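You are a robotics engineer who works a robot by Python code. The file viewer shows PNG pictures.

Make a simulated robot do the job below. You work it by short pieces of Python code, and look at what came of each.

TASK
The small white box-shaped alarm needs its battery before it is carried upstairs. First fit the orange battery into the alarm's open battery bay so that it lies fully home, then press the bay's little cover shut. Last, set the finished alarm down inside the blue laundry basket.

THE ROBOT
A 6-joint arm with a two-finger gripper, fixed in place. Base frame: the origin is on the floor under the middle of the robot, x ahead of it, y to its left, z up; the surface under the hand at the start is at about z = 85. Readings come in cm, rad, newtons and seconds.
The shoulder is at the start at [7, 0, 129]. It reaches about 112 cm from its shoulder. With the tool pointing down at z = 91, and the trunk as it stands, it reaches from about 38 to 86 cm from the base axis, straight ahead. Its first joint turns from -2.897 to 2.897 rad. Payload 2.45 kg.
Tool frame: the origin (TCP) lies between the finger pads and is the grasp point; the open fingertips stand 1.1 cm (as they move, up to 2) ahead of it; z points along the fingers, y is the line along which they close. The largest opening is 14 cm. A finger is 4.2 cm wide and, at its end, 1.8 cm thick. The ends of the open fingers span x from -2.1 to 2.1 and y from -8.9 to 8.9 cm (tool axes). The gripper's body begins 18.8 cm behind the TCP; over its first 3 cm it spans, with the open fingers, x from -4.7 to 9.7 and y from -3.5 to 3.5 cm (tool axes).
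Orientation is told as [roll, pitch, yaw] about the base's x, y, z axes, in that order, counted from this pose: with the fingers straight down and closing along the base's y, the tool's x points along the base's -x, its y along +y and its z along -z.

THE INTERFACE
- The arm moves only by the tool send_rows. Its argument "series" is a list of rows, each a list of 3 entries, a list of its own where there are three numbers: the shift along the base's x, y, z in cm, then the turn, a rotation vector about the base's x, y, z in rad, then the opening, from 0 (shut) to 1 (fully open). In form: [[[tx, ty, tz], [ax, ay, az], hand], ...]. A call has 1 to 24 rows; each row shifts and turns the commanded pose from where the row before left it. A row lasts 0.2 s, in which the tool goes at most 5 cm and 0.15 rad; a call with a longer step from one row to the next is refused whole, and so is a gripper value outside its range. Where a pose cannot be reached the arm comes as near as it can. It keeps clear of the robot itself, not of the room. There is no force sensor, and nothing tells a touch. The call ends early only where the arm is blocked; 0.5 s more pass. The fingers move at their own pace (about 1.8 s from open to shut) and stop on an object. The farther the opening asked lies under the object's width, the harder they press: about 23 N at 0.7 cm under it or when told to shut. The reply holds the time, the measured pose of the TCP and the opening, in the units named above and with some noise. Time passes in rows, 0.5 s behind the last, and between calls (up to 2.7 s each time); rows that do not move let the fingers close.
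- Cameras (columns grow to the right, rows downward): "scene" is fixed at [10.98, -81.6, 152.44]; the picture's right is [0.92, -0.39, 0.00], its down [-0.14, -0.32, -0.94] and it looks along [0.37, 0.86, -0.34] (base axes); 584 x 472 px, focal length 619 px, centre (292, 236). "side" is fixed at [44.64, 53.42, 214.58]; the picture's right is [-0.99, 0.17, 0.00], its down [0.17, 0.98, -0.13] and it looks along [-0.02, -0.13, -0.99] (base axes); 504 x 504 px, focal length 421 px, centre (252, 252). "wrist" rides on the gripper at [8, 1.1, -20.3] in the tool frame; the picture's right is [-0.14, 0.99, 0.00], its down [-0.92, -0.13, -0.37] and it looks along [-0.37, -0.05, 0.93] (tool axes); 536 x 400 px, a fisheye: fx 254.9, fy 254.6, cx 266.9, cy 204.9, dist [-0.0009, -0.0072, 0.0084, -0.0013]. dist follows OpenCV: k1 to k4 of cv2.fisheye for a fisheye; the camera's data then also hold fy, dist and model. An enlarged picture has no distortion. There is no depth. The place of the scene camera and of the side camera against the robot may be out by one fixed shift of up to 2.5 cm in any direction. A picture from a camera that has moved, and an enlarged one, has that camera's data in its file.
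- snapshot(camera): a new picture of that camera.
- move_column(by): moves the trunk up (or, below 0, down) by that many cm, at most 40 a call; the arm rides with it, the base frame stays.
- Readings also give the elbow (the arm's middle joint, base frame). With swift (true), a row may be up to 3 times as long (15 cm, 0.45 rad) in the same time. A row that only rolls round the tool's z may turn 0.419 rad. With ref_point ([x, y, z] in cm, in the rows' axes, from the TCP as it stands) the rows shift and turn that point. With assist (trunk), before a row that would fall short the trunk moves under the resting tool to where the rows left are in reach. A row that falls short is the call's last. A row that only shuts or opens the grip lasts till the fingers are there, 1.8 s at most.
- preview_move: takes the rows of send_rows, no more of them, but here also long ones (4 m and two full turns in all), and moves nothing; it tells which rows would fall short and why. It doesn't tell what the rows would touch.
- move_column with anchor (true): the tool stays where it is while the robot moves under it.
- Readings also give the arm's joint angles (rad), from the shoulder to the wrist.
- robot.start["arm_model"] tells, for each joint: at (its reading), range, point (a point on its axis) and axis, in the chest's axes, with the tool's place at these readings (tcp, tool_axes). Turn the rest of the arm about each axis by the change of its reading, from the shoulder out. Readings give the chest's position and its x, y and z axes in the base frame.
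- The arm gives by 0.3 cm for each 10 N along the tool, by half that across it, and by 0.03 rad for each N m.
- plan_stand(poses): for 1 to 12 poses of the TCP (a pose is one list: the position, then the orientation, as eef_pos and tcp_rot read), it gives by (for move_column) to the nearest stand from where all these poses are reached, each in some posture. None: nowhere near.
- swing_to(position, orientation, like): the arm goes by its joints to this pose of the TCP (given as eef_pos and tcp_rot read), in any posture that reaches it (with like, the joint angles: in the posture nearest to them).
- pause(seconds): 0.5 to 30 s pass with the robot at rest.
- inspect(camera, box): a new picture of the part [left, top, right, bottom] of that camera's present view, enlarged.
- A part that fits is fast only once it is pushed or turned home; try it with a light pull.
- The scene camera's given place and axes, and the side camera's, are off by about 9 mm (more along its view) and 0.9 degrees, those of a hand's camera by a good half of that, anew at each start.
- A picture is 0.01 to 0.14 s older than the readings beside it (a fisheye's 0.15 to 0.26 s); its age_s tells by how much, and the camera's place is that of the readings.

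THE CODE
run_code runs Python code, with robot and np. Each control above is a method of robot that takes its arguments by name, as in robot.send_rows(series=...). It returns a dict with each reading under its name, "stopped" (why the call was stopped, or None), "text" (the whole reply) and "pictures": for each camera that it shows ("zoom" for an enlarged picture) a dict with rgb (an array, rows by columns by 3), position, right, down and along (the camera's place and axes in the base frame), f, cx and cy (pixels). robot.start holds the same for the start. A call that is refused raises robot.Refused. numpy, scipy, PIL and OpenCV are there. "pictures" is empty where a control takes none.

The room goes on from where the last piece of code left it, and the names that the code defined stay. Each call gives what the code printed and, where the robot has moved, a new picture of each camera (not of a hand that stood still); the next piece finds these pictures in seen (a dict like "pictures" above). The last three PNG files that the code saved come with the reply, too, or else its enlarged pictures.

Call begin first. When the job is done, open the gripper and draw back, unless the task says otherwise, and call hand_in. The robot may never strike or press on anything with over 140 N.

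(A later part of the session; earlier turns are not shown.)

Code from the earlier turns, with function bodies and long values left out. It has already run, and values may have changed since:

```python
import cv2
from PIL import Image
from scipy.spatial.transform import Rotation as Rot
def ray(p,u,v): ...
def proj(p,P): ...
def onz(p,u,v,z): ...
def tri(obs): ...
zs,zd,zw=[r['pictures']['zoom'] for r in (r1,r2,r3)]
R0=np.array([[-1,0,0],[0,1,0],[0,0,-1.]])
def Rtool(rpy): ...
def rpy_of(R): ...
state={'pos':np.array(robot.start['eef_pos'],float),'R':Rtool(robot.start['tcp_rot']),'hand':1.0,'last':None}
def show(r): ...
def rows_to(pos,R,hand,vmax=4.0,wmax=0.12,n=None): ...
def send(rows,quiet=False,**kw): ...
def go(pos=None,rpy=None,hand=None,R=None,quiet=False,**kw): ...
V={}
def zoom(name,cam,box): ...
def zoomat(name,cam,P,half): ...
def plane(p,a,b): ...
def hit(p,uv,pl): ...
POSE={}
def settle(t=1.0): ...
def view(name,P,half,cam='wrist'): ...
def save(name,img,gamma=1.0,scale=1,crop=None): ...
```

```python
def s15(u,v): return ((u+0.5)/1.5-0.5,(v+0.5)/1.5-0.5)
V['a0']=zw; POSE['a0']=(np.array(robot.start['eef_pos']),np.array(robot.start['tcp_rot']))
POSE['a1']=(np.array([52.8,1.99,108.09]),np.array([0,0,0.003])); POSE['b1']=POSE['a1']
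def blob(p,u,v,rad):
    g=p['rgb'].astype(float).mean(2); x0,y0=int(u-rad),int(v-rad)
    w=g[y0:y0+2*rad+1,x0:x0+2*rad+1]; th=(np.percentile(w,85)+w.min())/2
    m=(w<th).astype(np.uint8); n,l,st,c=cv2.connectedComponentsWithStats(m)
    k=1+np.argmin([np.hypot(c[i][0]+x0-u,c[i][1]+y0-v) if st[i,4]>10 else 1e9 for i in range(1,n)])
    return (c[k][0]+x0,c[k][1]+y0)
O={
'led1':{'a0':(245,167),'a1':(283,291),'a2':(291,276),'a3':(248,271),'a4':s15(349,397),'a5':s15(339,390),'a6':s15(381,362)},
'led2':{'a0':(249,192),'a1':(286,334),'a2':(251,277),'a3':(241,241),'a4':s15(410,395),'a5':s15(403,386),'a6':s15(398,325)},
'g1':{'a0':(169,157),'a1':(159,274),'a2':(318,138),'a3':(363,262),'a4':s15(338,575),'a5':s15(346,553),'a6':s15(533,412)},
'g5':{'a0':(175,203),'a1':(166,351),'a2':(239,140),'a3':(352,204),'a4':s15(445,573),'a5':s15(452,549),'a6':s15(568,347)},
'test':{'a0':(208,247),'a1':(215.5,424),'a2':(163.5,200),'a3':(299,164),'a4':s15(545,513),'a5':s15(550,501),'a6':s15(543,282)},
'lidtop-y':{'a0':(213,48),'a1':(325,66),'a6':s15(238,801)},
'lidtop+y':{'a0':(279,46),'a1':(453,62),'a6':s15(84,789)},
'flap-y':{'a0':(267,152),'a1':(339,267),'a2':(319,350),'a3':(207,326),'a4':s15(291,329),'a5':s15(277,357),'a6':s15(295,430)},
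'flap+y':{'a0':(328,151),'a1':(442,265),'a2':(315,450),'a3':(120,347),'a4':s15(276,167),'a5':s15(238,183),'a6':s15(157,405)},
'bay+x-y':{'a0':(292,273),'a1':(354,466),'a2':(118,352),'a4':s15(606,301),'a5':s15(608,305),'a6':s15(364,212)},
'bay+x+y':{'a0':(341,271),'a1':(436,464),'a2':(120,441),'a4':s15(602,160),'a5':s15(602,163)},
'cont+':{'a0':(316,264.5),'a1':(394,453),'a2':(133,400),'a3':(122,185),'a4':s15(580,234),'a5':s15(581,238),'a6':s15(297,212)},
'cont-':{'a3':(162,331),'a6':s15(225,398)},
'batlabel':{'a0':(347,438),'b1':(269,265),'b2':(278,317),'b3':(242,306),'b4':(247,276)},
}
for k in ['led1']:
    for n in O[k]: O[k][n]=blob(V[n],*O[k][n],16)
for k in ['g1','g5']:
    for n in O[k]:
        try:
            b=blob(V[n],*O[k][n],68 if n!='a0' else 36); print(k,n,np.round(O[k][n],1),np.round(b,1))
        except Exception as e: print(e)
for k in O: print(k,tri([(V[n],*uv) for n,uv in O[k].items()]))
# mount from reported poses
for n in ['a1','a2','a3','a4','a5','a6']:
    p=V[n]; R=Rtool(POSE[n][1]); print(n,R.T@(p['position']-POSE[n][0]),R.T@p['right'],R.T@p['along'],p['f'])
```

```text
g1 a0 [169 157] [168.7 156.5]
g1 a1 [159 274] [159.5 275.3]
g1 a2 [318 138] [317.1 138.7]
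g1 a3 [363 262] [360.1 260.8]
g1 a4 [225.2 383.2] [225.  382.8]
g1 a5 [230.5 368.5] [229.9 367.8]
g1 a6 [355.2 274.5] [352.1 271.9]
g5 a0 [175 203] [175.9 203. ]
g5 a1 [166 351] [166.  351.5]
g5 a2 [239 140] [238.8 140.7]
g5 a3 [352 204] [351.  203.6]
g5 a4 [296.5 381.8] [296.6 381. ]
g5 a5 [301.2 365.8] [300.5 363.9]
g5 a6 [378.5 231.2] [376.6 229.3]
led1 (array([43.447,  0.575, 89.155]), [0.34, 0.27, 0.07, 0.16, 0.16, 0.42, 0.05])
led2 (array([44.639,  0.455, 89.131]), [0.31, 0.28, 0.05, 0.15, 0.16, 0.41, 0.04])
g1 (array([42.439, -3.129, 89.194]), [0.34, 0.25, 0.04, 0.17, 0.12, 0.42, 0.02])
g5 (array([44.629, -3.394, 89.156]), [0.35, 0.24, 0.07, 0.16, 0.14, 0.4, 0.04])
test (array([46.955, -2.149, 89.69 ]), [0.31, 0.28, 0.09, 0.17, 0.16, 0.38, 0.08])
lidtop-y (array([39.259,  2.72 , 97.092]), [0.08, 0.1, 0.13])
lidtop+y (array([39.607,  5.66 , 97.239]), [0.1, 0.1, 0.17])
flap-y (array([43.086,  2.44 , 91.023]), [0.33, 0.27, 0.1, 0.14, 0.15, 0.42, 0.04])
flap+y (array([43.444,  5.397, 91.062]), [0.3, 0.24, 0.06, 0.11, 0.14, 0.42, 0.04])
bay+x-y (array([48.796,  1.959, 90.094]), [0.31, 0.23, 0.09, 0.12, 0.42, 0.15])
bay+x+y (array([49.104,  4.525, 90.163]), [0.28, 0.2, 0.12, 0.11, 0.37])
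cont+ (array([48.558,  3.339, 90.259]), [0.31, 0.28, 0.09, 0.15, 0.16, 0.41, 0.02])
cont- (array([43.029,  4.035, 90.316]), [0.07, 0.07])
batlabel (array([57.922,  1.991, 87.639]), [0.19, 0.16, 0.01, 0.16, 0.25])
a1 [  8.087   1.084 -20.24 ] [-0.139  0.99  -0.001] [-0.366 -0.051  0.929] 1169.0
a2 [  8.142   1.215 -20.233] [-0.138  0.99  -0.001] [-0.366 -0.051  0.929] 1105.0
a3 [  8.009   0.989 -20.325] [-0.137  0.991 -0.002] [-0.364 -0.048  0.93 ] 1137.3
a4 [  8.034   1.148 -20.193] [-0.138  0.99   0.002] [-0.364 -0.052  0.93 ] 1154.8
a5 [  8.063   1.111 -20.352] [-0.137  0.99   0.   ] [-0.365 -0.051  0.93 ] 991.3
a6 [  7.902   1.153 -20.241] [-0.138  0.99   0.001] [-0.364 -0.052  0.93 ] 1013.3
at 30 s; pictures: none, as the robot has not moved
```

```python
from scipy.optimize import least_squares
Mc=np.array([[-0.1361,0.9907,0.0],[-0.921,-0.1265,-0.3684],[-0.365,-0.0501,0.9297]]).T  # cam->tool
U_,_,Vt=np.linalg.svd(Mc); Mc=U_@Vt
tc=np.array([8.04,1.11,-20.28])
def camR(p):
    M=np.array([p['right'],p['down'],p['along']],float).T; U,_,Vt=np.linalg.svd(M); return U@Vt
def corr(p,m,dv=None):
    Rc=camR(p); Rt=Rc@Mc.T
    q=dict(p); pos=np.array(p['position'],float)+Rt@m[:3]; Rn=Rc@Rot.from_rotvec(m[3:6]).as_matrix()
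    if dv is not None:
        pos=pos+dv[:3]; Rn=Rot.from_rotvec(dv[3:]).as_matrix()@Rn
    q['position']=pos; q['right'],q['down'],q['along']=Rn.T
    return q
def ba(O,m0=np.zeros(6)):
    names=sorted({n for k in O for n in O[k]}); keys=list(O)
    grp={n:(n[1] if n[0] in 'ab' and n[1].isdigit() else n) for n in names}
    X0=np.array([tri([(V[n],*uv) for n,uv in O[k].items()])[0] for k in keys])
    def res(x):
        m=x[:6]; dv=x[6:6+6*len(names)].reshape(-1,6); X=x[6+6*len(names):].reshape(-1,3)
        C={n:corr(V[n],m,dv[i]) for i,n in enumerate(names)}
        r=[]
        for k,P in zip(keys,X):
            for n,uv in O[k].items(): r+=list((proj(C[n],P)-uv)/1.0)
        r+=list((dv/np.array([.05]*3+[.0012]*3)).ravel()); r+=list(m/np.array([.4]*3+[.008]*3))
        return np.array(r)
    s=least_squares(res,np.r_[m0,np.zeros(6*len(names)),X0.ravel()],loss='soft_l1')
    cov=np.linalg.inv(s.jac.T@s.jac); sd=np.sqrt(np.diag(cov))
    X=s.x[6+6*len(names):].reshape(-1,3); dv=s.x[6:6+6*len(names)].reshape(-1,6)
    print('mount',s.x[:6],'sd',sd[:6],'cost',s.cost,len(s.fun))
    for i,k in enumerate(keys): print(k,X[i],sd[6+6*len(names)+3*i:][:3])
    return s.x[:6],dict(zip(keys,X)),dict(zip(names,dv))
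MNT,X,DV=ba(O)
for n in DV: print(n,DV[n])
```

```text
mount [-0.038  0.179  0.705  0.002 -0.002  0.006] sd [0.103 0.083 0.194 0.003 0.002 0.004] cost 32.385832160959325 232
led1 [43.426  0.595 88.514] [0.049 0.051 0.176]
led2 [44.618  0.467 88.503] [0.046 0.047 0.176]
g1 [42.398 -3.096 88.554] [0.056 0.06  0.18 ]
g5 [44.591 -3.359 88.542] [0.049 0.054 0.177]
test [46.924 -2.131 89.107] [0.042 0.045 0.18 ]
lidtop-y [39.079  2.89  96.331] [0.057 0.07  0.175]
lidtop+y [39.442  5.831 96.472] [0.057 0.068 0.175]
flap-y [43.074  2.457 90.371] [0.049 0.051 0.174]
flap+y [43.443  5.399 90.387] [0.051 0.051 0.173]
bay+x-y [48.785  2.007 89.583] [0.036 0.042 0.189]
bay+x+y [49.099  4.547 89.705] [0.038 0.04  0.184]
cont+ [48.546  3.323 89.649] [0.037 0.036 0.175]
cont- [43.054  3.967 89.676] [0.108 0.055 0.201]
batlabel [57.902  1.976 86.605] [0.044 0.043 0.265]
a0 [-0.005  0.007  0.01   0.     0.    -0.   ]
a1 [-0.04   0.013 -0.022  0.001  0.002 -0.   ]
a2 [ 0.029  0.016 -0.036  0.    -0.001  0.   ]
a3 [-0.003 -0.026  0.001 -0.     0.     0.001]
a4 [-0.021 -0.02   0.008 -0.     0.     0.   ]
a5 [ 0.032 -0.027  0.018 -0.001 -0.     0.   ]
a6 [ 0.016  0.074  0.012  0.    -0.    -0.001]
b1 [-0.038  0.019 -0.01   0.     0.001  0.   ]
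b2 [ 0.027  0.008  0.008  0.    -0.001 -0.   ]
b3 [-0.004 -0.015 -0.    -0.     0.     0.   ]
b4 [ 0.002 -0.024  0.005 -0.    -0.    -0.   ]
at 30 s; pictures: none, as the robot has not moved
```

```python
C={n:corr(V[n],MNT,DV.get(n,DV.get(n[:2]))) for n in V if n[0] in 'ab'}
def rect(p,org,eu,ev,ur,vr,s=100,gamma=0.6,grid=0.5):
    us=np.arange(ur[0],ur[1],1/s); vs=np.arange(vr[1],vr[0],-1/s)
    UU,VV=np.meshgrid(us,vs); P=np.array(org)+UU[...,None]*np.array(eu)+VV[...,None]*np.array(ev)
    d=P-p['position']; x,y,z=d@p['right'],d@p['down'],d@p['along']
    mx=(p['cx']+p['f']*x/z+OFF).astype(np.float32); my=(p['cy']+p['f']*y/z+OFF).astype(np.float32)
    im=cv2.remap(np.ascontiguousarray(p['rgb']),mx,my,cv2.INTER_CUBIC)
    im=(255*(im/255.)**gamma).astype(np.uint8); ov=im.copy()
    for g in np.arange(np.ceil(ur[0]/grid)*grid,ur[1],grid):
        X_=int(round((g-ur[0])*s)); cv2.line(ov,(X_,0),(X_,im.shape[0]),(255,0,0) if abs(g)<1e-6 else (0,200,255),1)
    for g in np.arange(np.ceil(vr[0]/grid)*grid,vr[1],grid):
        Y_=int(round((vr[1]-g)*s)); cv2.line(ov,(0,Y_),(im.shape[1],Y_),(255,0,0) if abs(g)<1e-6 else (0,200,255),1)
    im=cv2.addWeighted(im,0.6,ov,0.4,0)
    for g in np.arange(np.ceil(ur[0]),ur[1],1): cv2.putText(im,'%d'%g,(int((g-ur[0])*s)+2,12),0,0.4,(255,0,255),1)
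    for g in np.arange(np.ceil(vr[0]),vr[1],1): cv2.putText(im,'%d'%g,(2,int((vr[1]-g)*s)-2),0,0.4,(255,0,255),1)
    return im
OFF=0.0
BY=-0.120; eu=np.array([np.cos(BY),np.sin(BY),0]); ev=np.array([-np.sin(BY),np.cos(BY),0]); ez=np.array([0,0,1.])
BC=np.array([45.80,3.645,89.65])
ims=[rect(C[n],BC,eu,ev,(-4,4),(-1.8,1.8),s=80,gamma=0.5) for n in ['a1','a2','a3z','a4','a5','a6z']]
save('o1',np.vstack([np.hstack(ims[0:2]),np.hstack(ims[2:4]),np.hstack(ims[4:6])]))
ang=0.585; bu=np.array([np.cos(ang),np.sin(ang),0]); bv=np.array([-np.sin(ang),np.cos(ang),0])
BT=np.array([57.85,1.75,85.85])
ims=[rect(C[n],BT,bu,bv,(-4,4),(-1.8,1.8),s=80,gamma=0.9) for n in ['b1','b2','b3','b4','b5','b6']]
save('o2',np.vstack([np.hstack(ims[0:2]),np.hstack(ims[2:4]),np.hstack(ims[4:6])]))
for n in ['b1','b2','b3','b4','b5','b6']: print(n,(C[n]['position']-BT)@np.array([bu,bv,ez]).T)
for n in ['a1','a2','a3z','a4','a5','a6z']: print(n,(C[n]['position']-BC)@np.array([eu,ev,ez]).T)
```

```text
b1 [-10.127   8.504  41.765]
b2 [-11.242  -0.466  35.914]
b3 [ 3.627 -4.764 36.635]
b4 [-1.563  9.73  35.661]
b5 [ 1.121 15.689 28.39 ]
b6 [10.888 -1.946 25.437]
a1 [-1.035 -0.53  37.954]
a2 [ 3.931 -8.07  32.07 ]
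a3z [18.042 -1.728 32.836]
a4 [ 4.671  5.96  31.864]
a5 [ 2.912 12.213 24.608]
a6z [21.751  5.21  21.649]
at 30 s; pictures: o1.png, o2.png
```

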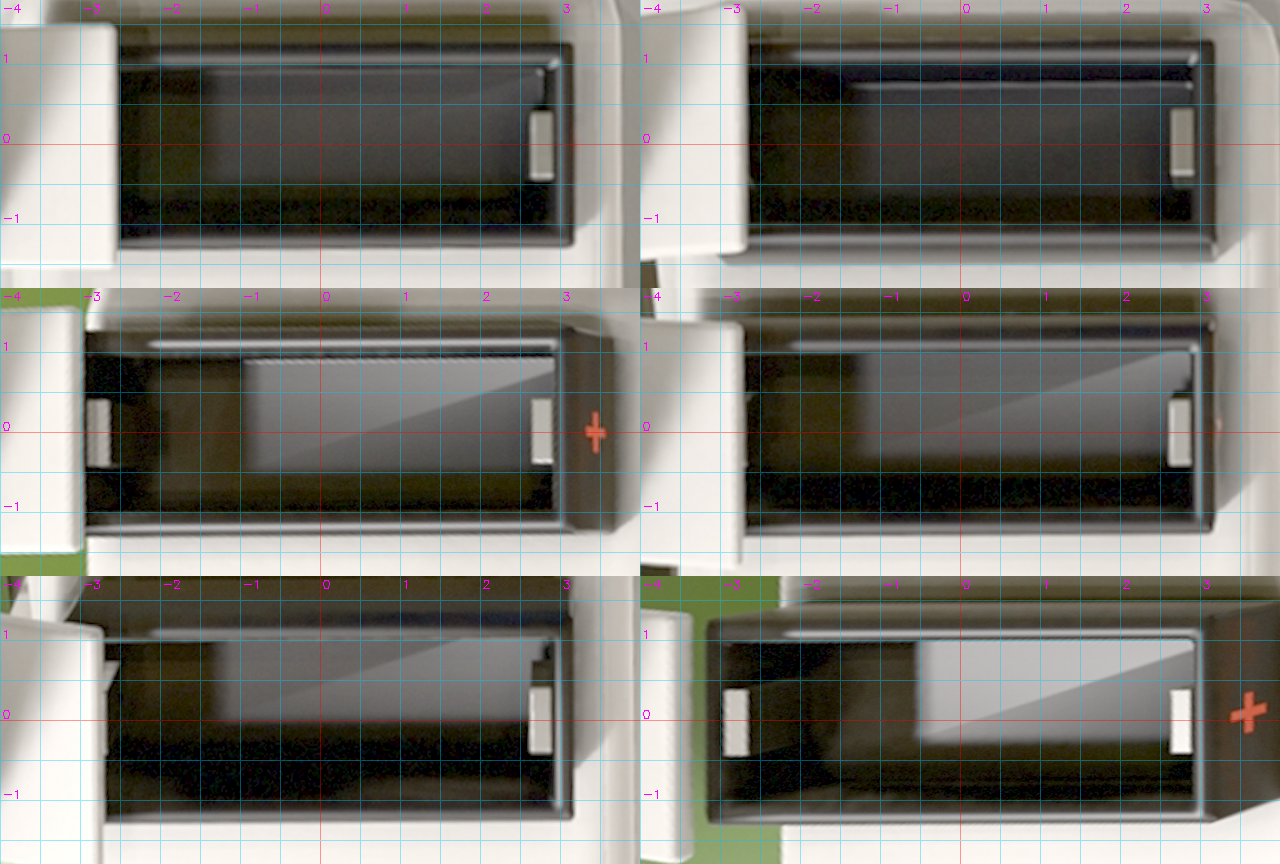

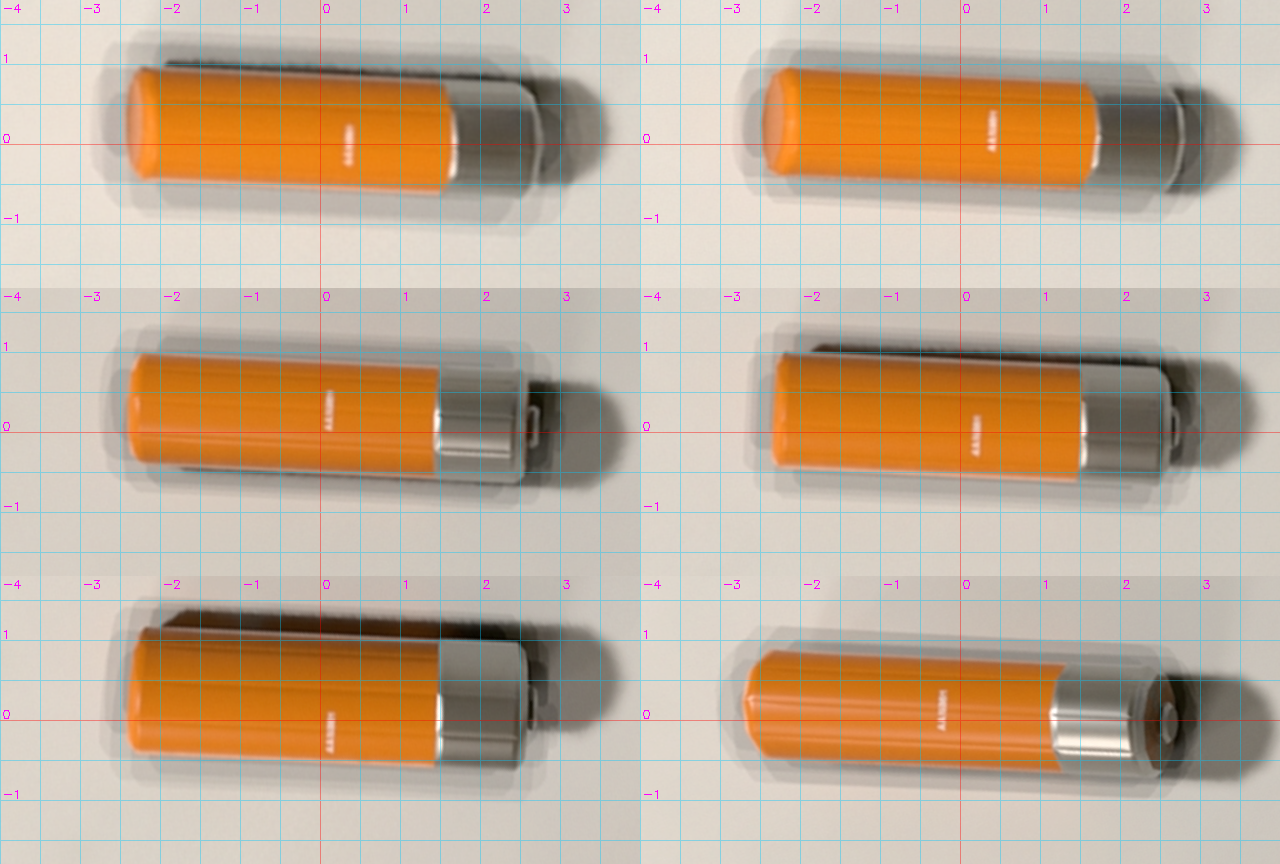

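```python
BAT=np.array([57.91,2.02,85.87]); BATY=0.545
go([56,3,100],[0,0,-2.8],quiet=True)
go([56,3,102],[0,0,-1.2],wmax=0.14,quiet=True)
go([56,2,98],[0,0,-0.43],wmax=0.14,quiet=True)
go(hand=1.5/14,n=1); show(settle(1.5))
view('f1',state['pos'],36,'scene')
view('f2',state['pos'],60,'wrist')
```

```text
t 37.7 pos [55.85, 1.92, 97.84] rot [-0.001, -0.002, -0.425] w 1.51 stop None q [-0.042, 0.592, 0.0, 2.035, -0.003, 0.515, 0.469]
t 39.2 pos [55.85, 1.92, 97.84] rot [-0.001, -0.002, -0.425] w 1.51 stop None q [-0.042, 0.592, 0.0, 2.035, -0.003, 0.515, 0.469]
at 39 s; pictures: scene, wrist, side, 062_zoom.png, 064_zoom.png
```

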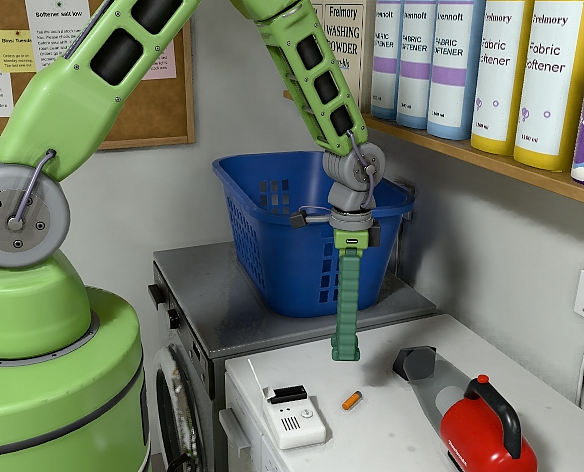

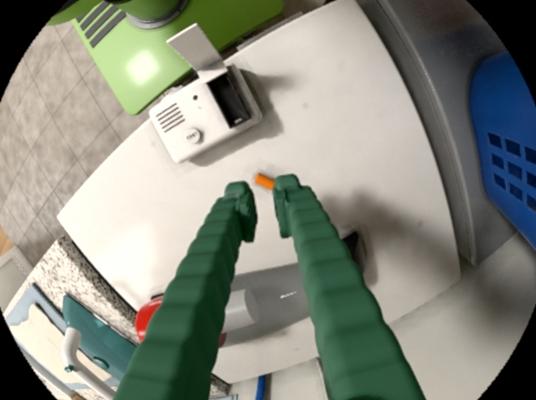

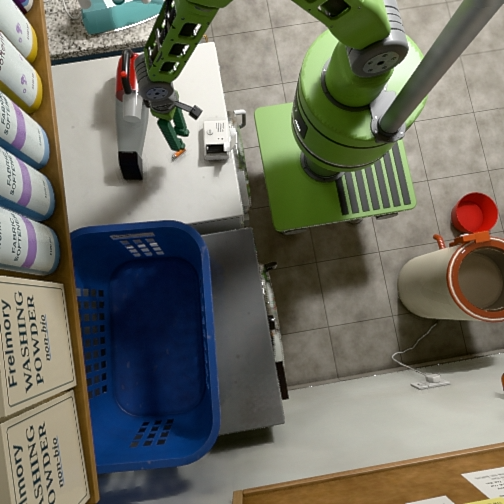

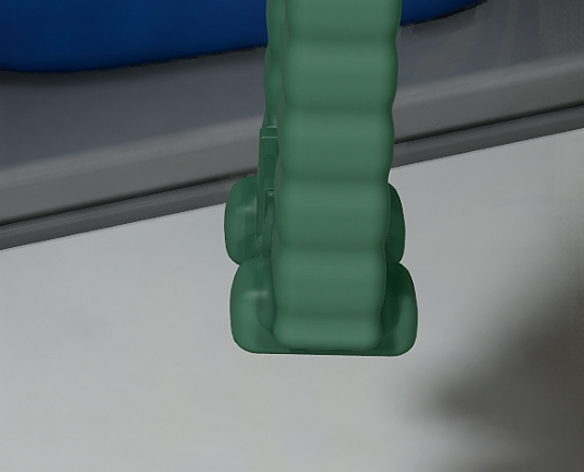

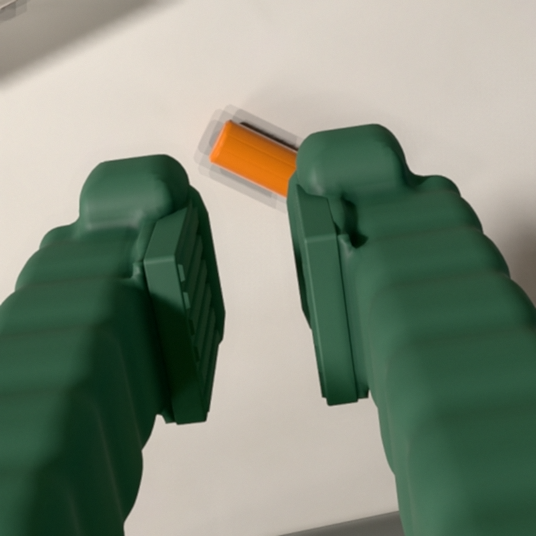

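```python
go([56,2,98],[0,0,1.08],wmax=0.14,quiet=True); show(settle(1.0))
view('f3',state['pos'],36,'scene')
view('f4',state['pos'],60,'wrist')
Rt=Rtool(state['last']['tcp_rot']); P=np.array(state['last']['eef_pos'])
im=rect(V['f3'],P,Rt[:,1],-Rt[:,2],(-5,5),(-4,4),s=90,gamma=0.7); save('o1',im)
print(Rt.T@(V['f3']['position']-P))
```

```text
t 43.0 pos [56.09, 1.87, 97.99] rot [0.003, -0.002, 1.079] w 1.51 stop None q [-0.037, 0.592, 0.0, 2.03, 0.007, 0.522, -1.047]
[ 94.77    0.512 -54.638]
at 43 s; pictures: scene, wrist, side, o1.png
```

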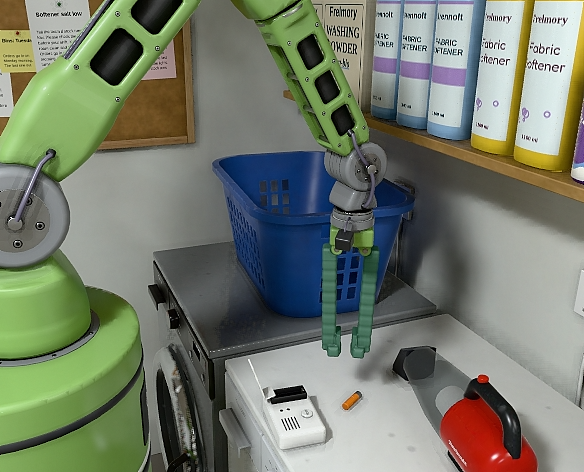

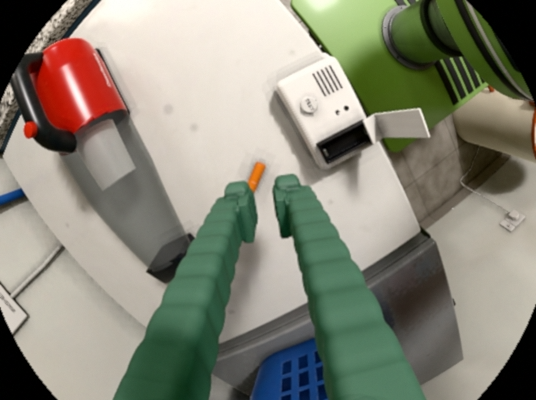

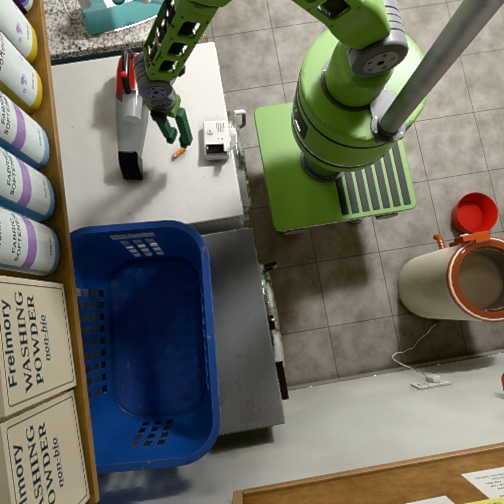

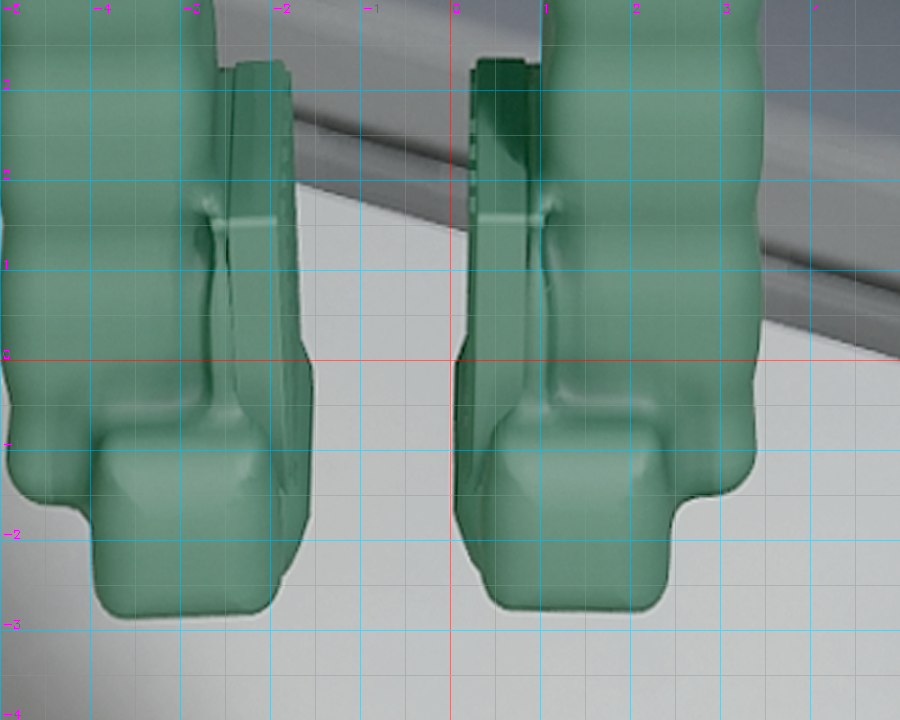

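```python
go([55,0,98],[0,0.53,1.08],quiet=True); show(settle(1.0))
view('f5',state['pos'],30,'scene')
Rt=Rtool(state['last']['tcp_rot']); P=np.array(state['last']['eef_pos'])
im=rect(V['f5'],P,Rt[:,1],-Rt[:,2],(-5,4),(-3.5,3.5),s=100,gamma=0.7); save('o1',im)
print(Rt.T@(V['f5']['position']-P))
# scene camera offset from alarm features
zsO={'led1':(172,259),'led2':(201,254),'test':(281,268),'lidtop-y':(52,84),'lidtop+y':(37,45),'flap-y':(148,197),'flap+y':(130,155),'bay+x-y':(279,185),'bay+x+y':(263,154)}
for k,uv in zsO.items(): print(k,np.array(uv)-proj(zs,X[k]))
```

```text
t 45.5 pos [55.02, -0.0, 98.02] rot [-0.003, 0.53, 1.081] w 1.51 stop None q [-0.251, 0.798, 0.0, 1.747, -0.454, 1.019, -0.506]
[107.515   0.474  -0.08 ]
led1 [17.906 -0.43 ]
led2 [18.586 -0.412]
test [20.833  3.872]
lidtop-y [22.651 -3.775]
lidtop+y [23.201 -1.612]
flap-y [19.224 -0.901]
flap+y [18.567 -2.736]
bay+x-y [18.547 -3.119]
bay+x+y [20.15   1.969]
at 46 s; pictures: scene, wrist, side, o1.png
```

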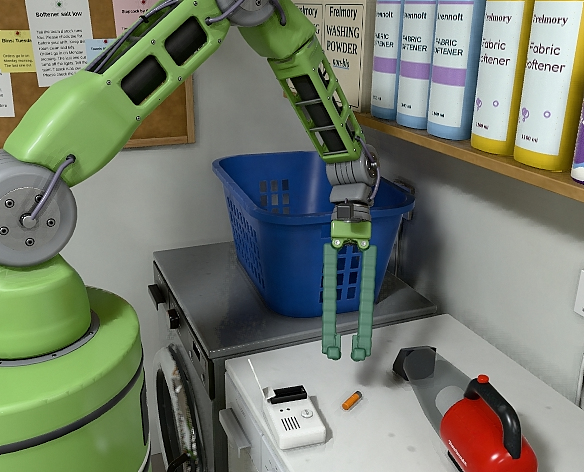

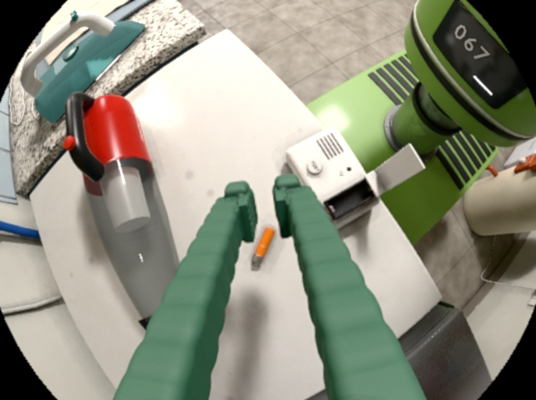

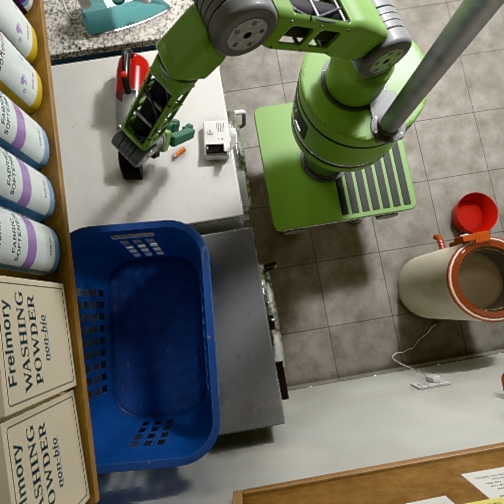

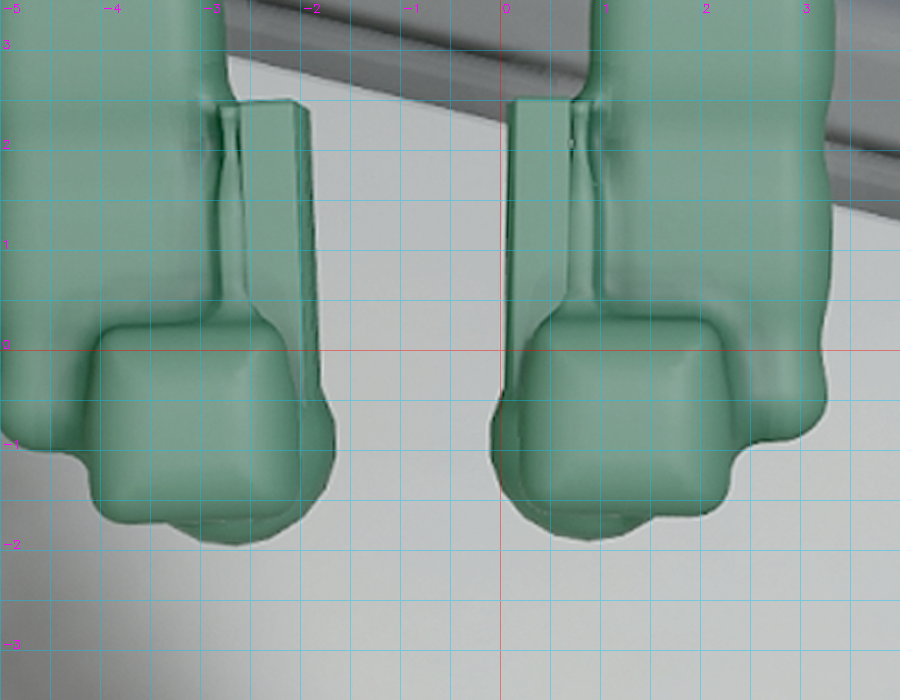

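```python
def meas(n=3):
    ps=[];Rs=[]
    for i in range(n):
        r=robot.pause(seconds=0.5); ps.append(r['eef_pos']); Rs.append(Rot.from_matrix(Rtool(r['tcp_rot'])@R0.T).as_quat())
    state['last']=r
    Rm=Rot.from_quat(Rs).mean().as_matrix()@R0
    state['mp']=np.mean(ps,0); state['mR']=Rm
    return state['mp'],Rm
def servo(pos,rpy=None,R=None,tol=0.04,it=5,gain=0.9,rtol=0.004,verbose=True,zfree=False):
    if R is None: R=Rtool(rpy)
    pos=np.array(pos,float)
    for i in range(it+1):
        p,Rm=meas(2); e=pos-p; er=Rot.from_matrix(R@Rm.T).as_rotvec()
        if zfree: e[2]=0
        if (np.abs(e).max()<tol and np.abs(er).max()<rtol) or i==it: break
        e=np.clip(e,-0.4,0.4)
        send([[(gain*e).tolist(),(gain*er*(np.abs(er)>rtol*0.7)).tolist(),state['hand']]],quiet=True)
    if verbose: print('servo it',i,'p',p,'rpy',rpy_of(Rm),'err',e,'cmd',state['pos'],'w',state['last']['width'])
    return p,Rm
def cview(name,P,half):
    p,Rm=meas(3); z=dict(zoomat(name,'wrist',P,half))
    # camera from averaged readings
    z['position']=p+Rm@tc; z['right'],z['down'],z['along']=(Rm@Mc).T
    C[name]=corr(z,MNT); V[name]=z; POSE[name]=(p,rpy_of(Rm)); return C[name]
bu=np.array([np.cos(BATY),np.sin(BATY),0]); bv=np.array([-np.sin(BATY),np.cos(BATY),0])
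G=BAT+0.1*bu
go([G[0],G[1],96],[0,0,BATY],hand=3.2/14,quiet=True)
go([G[0],G[1],90],vmax=2)
servo([G[0],G[1],90],[0,0,BATY])
c=cview('g1',BAT,45)
save('o1',rect(c,[BAT[0],BAT[1],85.8],bu,bv,(-4,4),(-2.5,2.5),s=100,gamma=0.9))
save('o2',c['rgb'])
save('o3',zoomat('tmp','scene',BAT+[0.8,0,2],30)['rgb'])
```

```text
t 48.5 pos [58.08, 2.11, 89.98] rot [0.003, 0.001, 0.545] w 3.26 stop None q [-0.038, 0.785, 0.0, 1.95, 0.005, 0.41, -0.511]
servo it 5 p [57.945  2.06  90.075] rpy [0.003 0.001 0.545] err [ 0.051  0.012 -0.075] cmd [57.962  2.143 90.077] w 3.26
at 59 s; pictures: scene, wrist, side, o1.png, o2.png, o3.png
```

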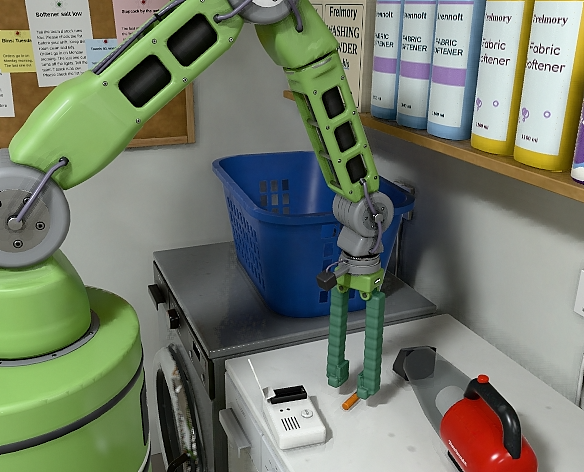

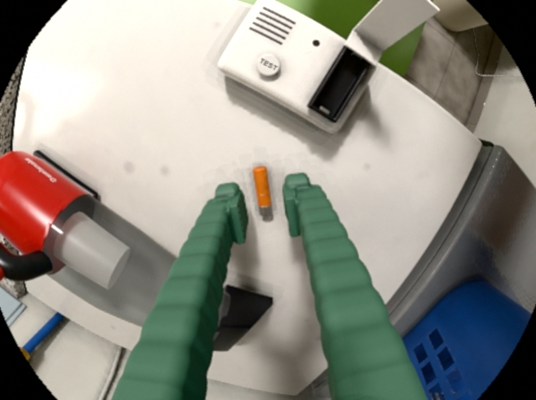

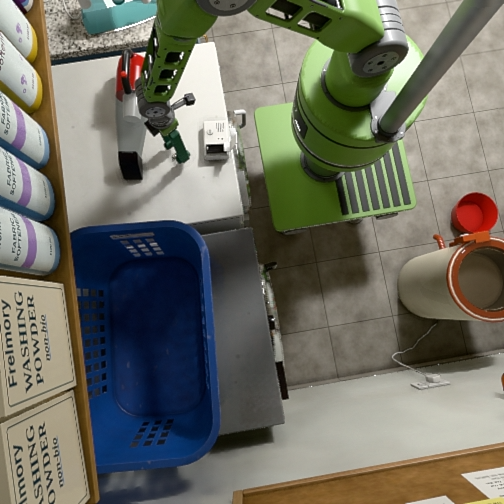

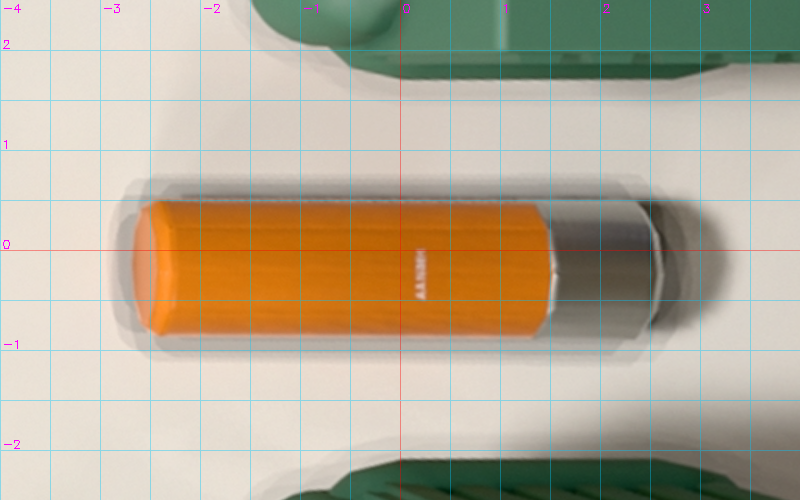

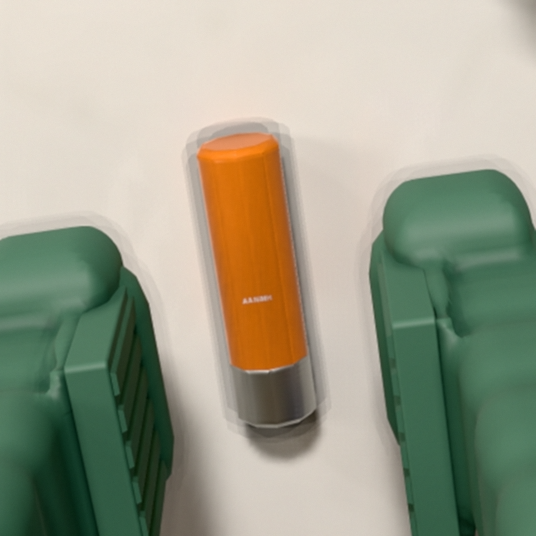

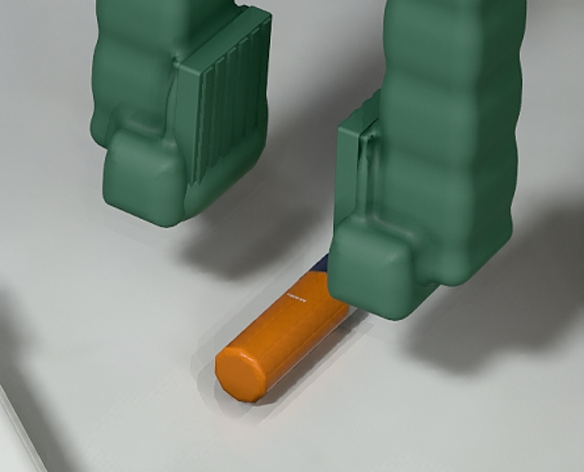

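```python
c2=cview('g2',BC+[0,-2,0],62)
print(POSE['g1'],POSE['g2'])
save('o1',rect(c2,BC,eu,ev,(-4,4),(-2,2),s=100,gamma=0.5))
im=c2['rgb'].copy()
for k in X:
    u,v=proj(c2,X[k]); cv2.drawMarker(im,(int(round(u)),int(round(v))),(255,0,0),cv2.MARKER_CROSS,10,1)
save('o2',im,1,1.5)
uv=blob(c2,*proj(c2,X['led1']),18); print(onz(c2,*uv,X['led1'][2])-X['led1'])
c3=cview('g3',BAT,45)
save('o3',rect(c3,[BAT[0],BAT[1],85.8],bu,bv,(-4,4),(-2.5,2.5),s=100,gamma=0.9))
print([robot.pause(seconds=0.5)['eef_pos'] for i in range(6)])
```

```text
(array([57.94,  2.06, 90.07]), array([0.003, 0.001, 0.545])) (array([57.94,  2.06, 90.07]), array([0.003, 0.001, 0.545]))
[ 0.06 -0.17  0.  ]
[[57.94, 2.06, 90.07], [57.94, 2.06, 90.07], [57.94, 2.06, 90.07], [57.94, 2.06, 90.07], [57.94, 2.06, 90.07], [57.94, 2.06, 90.07]]
at 65 s; pictures: scene, wrist, side, o1.png, o2.png, o3.png
```

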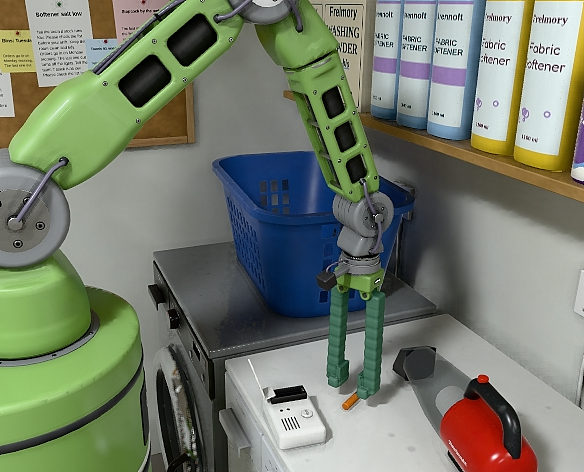

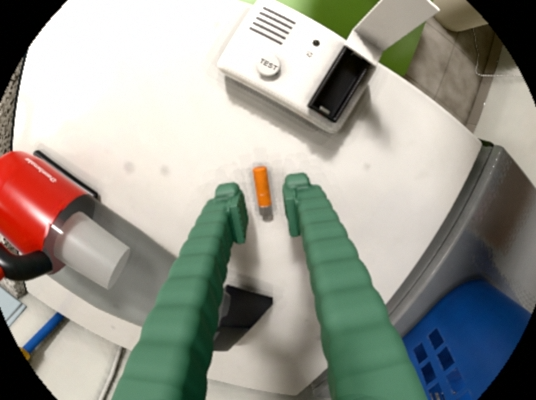

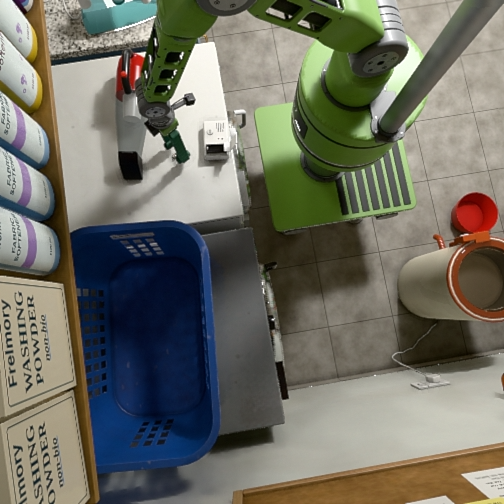

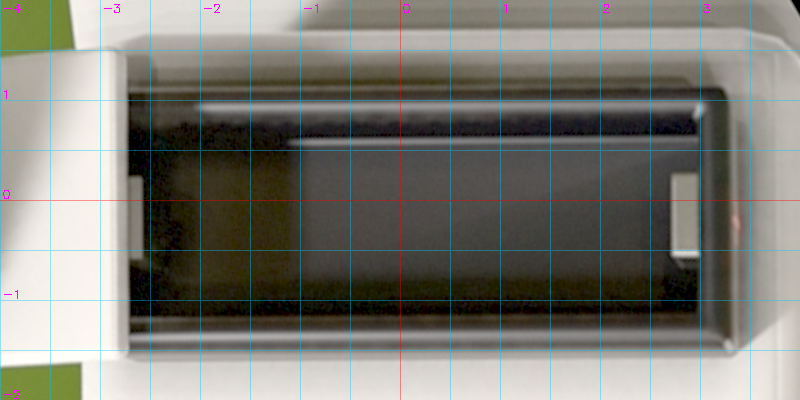

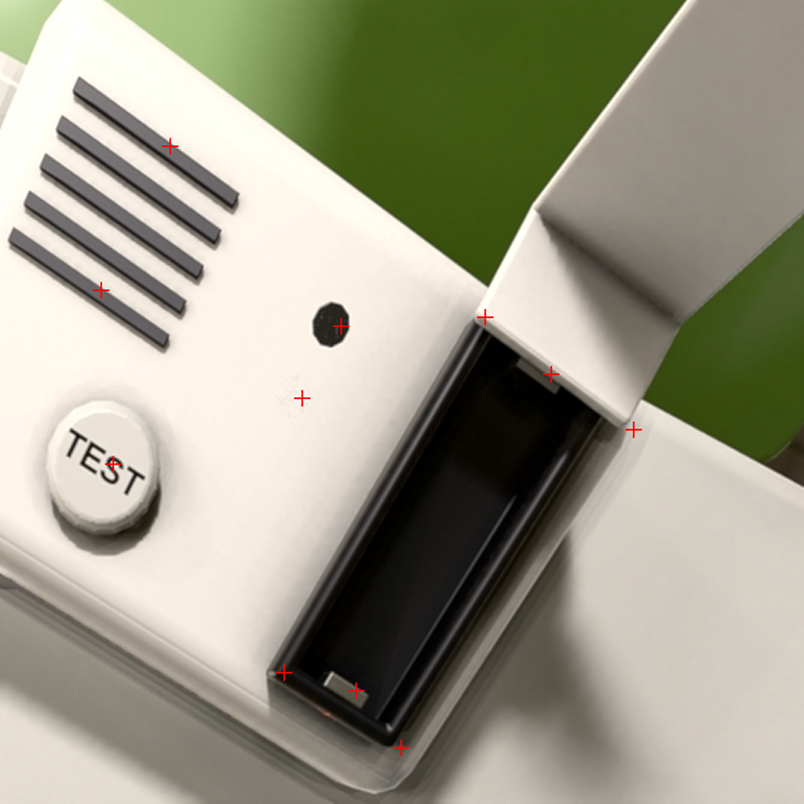

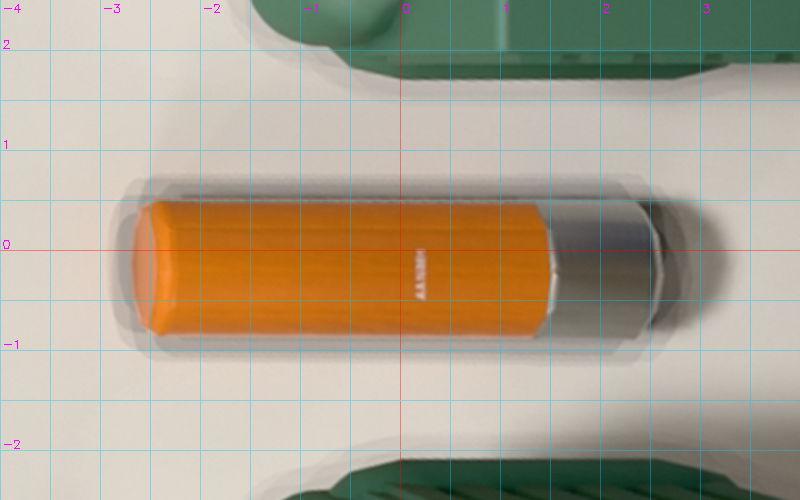

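```python
def cview(name,P,half):
    z=dict(zoomat(name,'wrist',P,half)); C[name]=corr(z,MNT)
    Rt=camR(z)@Mc.T; POSE[name]=(np.array(z['position'])-Rt@tc,rpy_of(Rt)); return C[name]
c2=cview('g2',BC+[0,-2,0],62)
print(POSE['g2'],V['g2']['position'])
uv=blob(c2,*proj(c2,X['led1']),18); print(onz(c2,*uv,X['led1'][2])-X['led1'])
c3=cview('g3',BAT,45); print(POSE['g3'])
save('o3',rect(c3,[BAT[0],BAT[1],85.8],bu,bv,(-4,4),(-2.5,2.5),s=100,gamma=0.9))
```

```text
(array([57.868,  2.16 , 90.06 ]), array([0.002, 0.001, 0.543])) [ 50.45  -1.07 110.35]
[-0.01  -0.045  0.   ]
(array([57.868,  2.16 , 90.06 ]), array([0.002, 0.001, 0.543]))
at 65 s; pictures: o3.png
```

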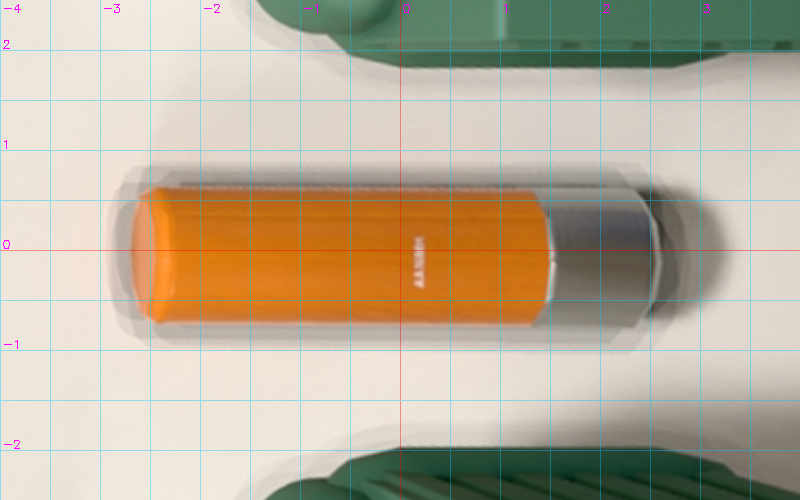

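```python
def campose(wait=0.5):
    if wait: state['last']=robot.pause(seconds=wait)
    z=robot.snapshot(camera='wrist')['pictures']['wrist']; Rt=camR(z)@Mc.T
    return np.array(z['position'])-Rt@tc,Rt
def meas(n=1):
    p,R=campose(0.5); state['mp'],state['mR']=p,R; return p,R
G=BAT+0.1*bu-0.05*bv
go([G[0],G[1],87.7],[0,0,BATY],vmax=1,quiet=True)
servo([G[0],G[1],87.6],[0,0,BATY],tol=0.06,it=3)
for i in range(7):
    send([[[0,0,-0.1],[0,0,0],state['hand']]],quiet=True)
    p,R=meas(); print('cmd',state['pos'],'cam',p,'read',state['last']['eef_pos'],rpy_of(R))
    if p[2]<87.12 : break
c3=cview('g4',BAT,45)
save('o1',rect(c3,[BAT[0],BAT[1],85.8],bu,bv,(-4,4),(-2.5,2.5),s=100,gamma=0.9))
save('o3',zoomat('tmp','scene',BAT+[0.8,0,1],30)['rgb'])
```

```text
servo it 3 p [58.089  1.926 87.635] rpy [0.003 0.001 0.544] err [-0.067  0.103 -0.035] cmd [57.948  2.008 87.584] w 3.26
cmd [57.948  2.008 87.484] cam [58.109  2.01  87.485] read [57.96, 2.03, 87.46] [0.002 0.    0.545]
cmd [57.948  2.008 87.384] cam [58.081  2.03  87.384] read [57.96, 2.01, 87.3] [0.003 0.    0.544]
cmd [57.948  2.008 87.284] cam [58.054  2.001 87.173] read [58.05, 1.9, 87.18] [ 0.002 -0.001  0.543]
cmd [57.948  2.008 87.184] cam [58.061  1.928 87.183] read [57.95, 1.96, 87.04] [0.002 0.002 0.544]
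cmd [57.948  2.008 87.084] cam [57.964  1.968 87.052] read [57.98, 1.97, 87.12] [0.002 0.001 0.542]
at 74 s; pictures: scene, wrist, side, o1.png, o3.png
```

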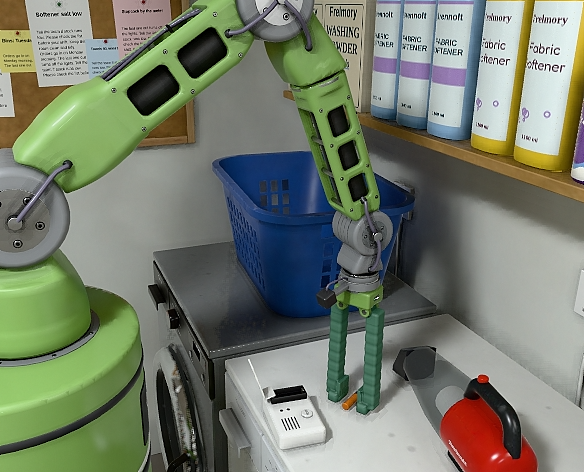

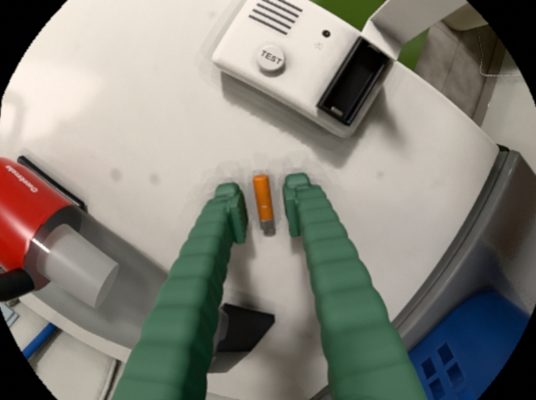

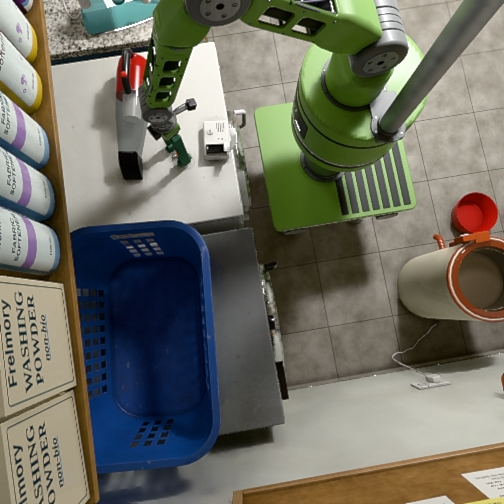

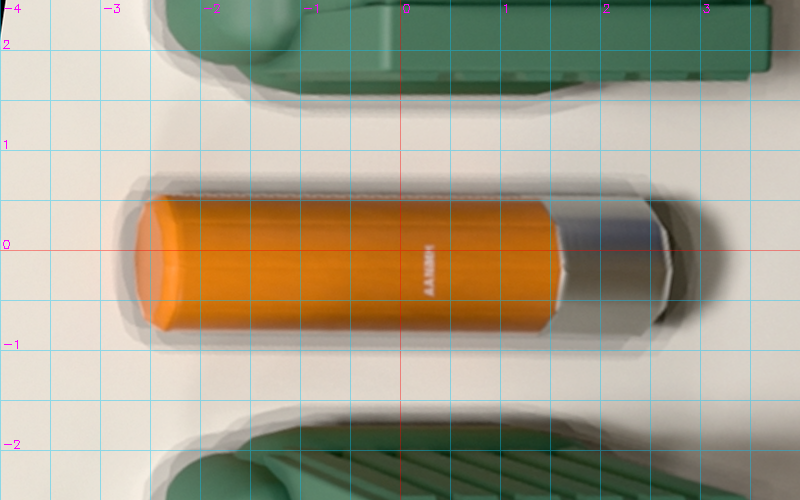

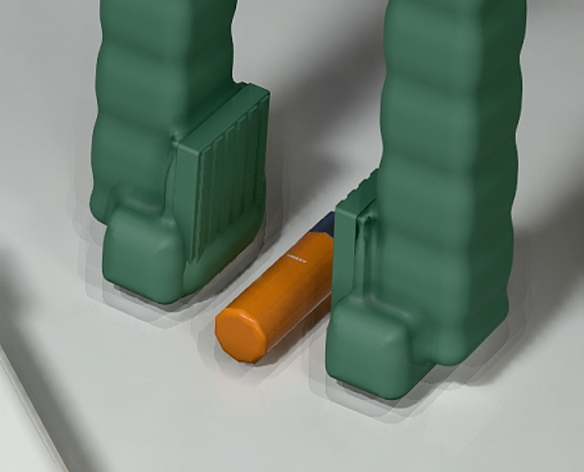

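```python
def ledpix(box=[300,8,350,58]):
    z=robot.inspect(camera='wrist',box=box)['pictures']['zoom']; c=corr(z,MNT)
    uv=blob(c,*proj(c,X['led1']),34); return np.array(uv),proj(c,X['led1']+[0,0,0.1])-proj(c,X['led1'])
u0,d=ledpix(); print(u0,'per 0.1cm down',d)
for i in range(3):
    send([[[0,0,-0.07],[0,0,0],state['hand']]],quiet=True)
    p,R=meas(); u,d=ledpix(); print('cmd',state['pos'][2],'cam',p[2],'read',state['last']['eef_pos'][2],'pix',u-u0,'moved',0.1*(u-u0)@d/(d@d))
save('o3',zoomat('tmp','scene',BAT+[0.8,0,1],30)['rgb'])
```

```text
[257.719 302.358] per 0.1cm down [ 2.653 -3.887]
cmd 87.0137507715578 cam 87.05156129510185 read 87.12 pix [ 0.062 -0.039] moved 0.0014341887570586322
cmd 86.9437507715578 cam 87.0437946303716 read 87.11 pix [ 0.278 -0.743] moved 0.01635848582456129
cmd 86.87375077155781 cam 87.04380165129932 read 87.11 pix [ 2.187 -1.099] moved 0.04546232760791569
at 77 s; pictures: scene, wrist, side, o3.png
```

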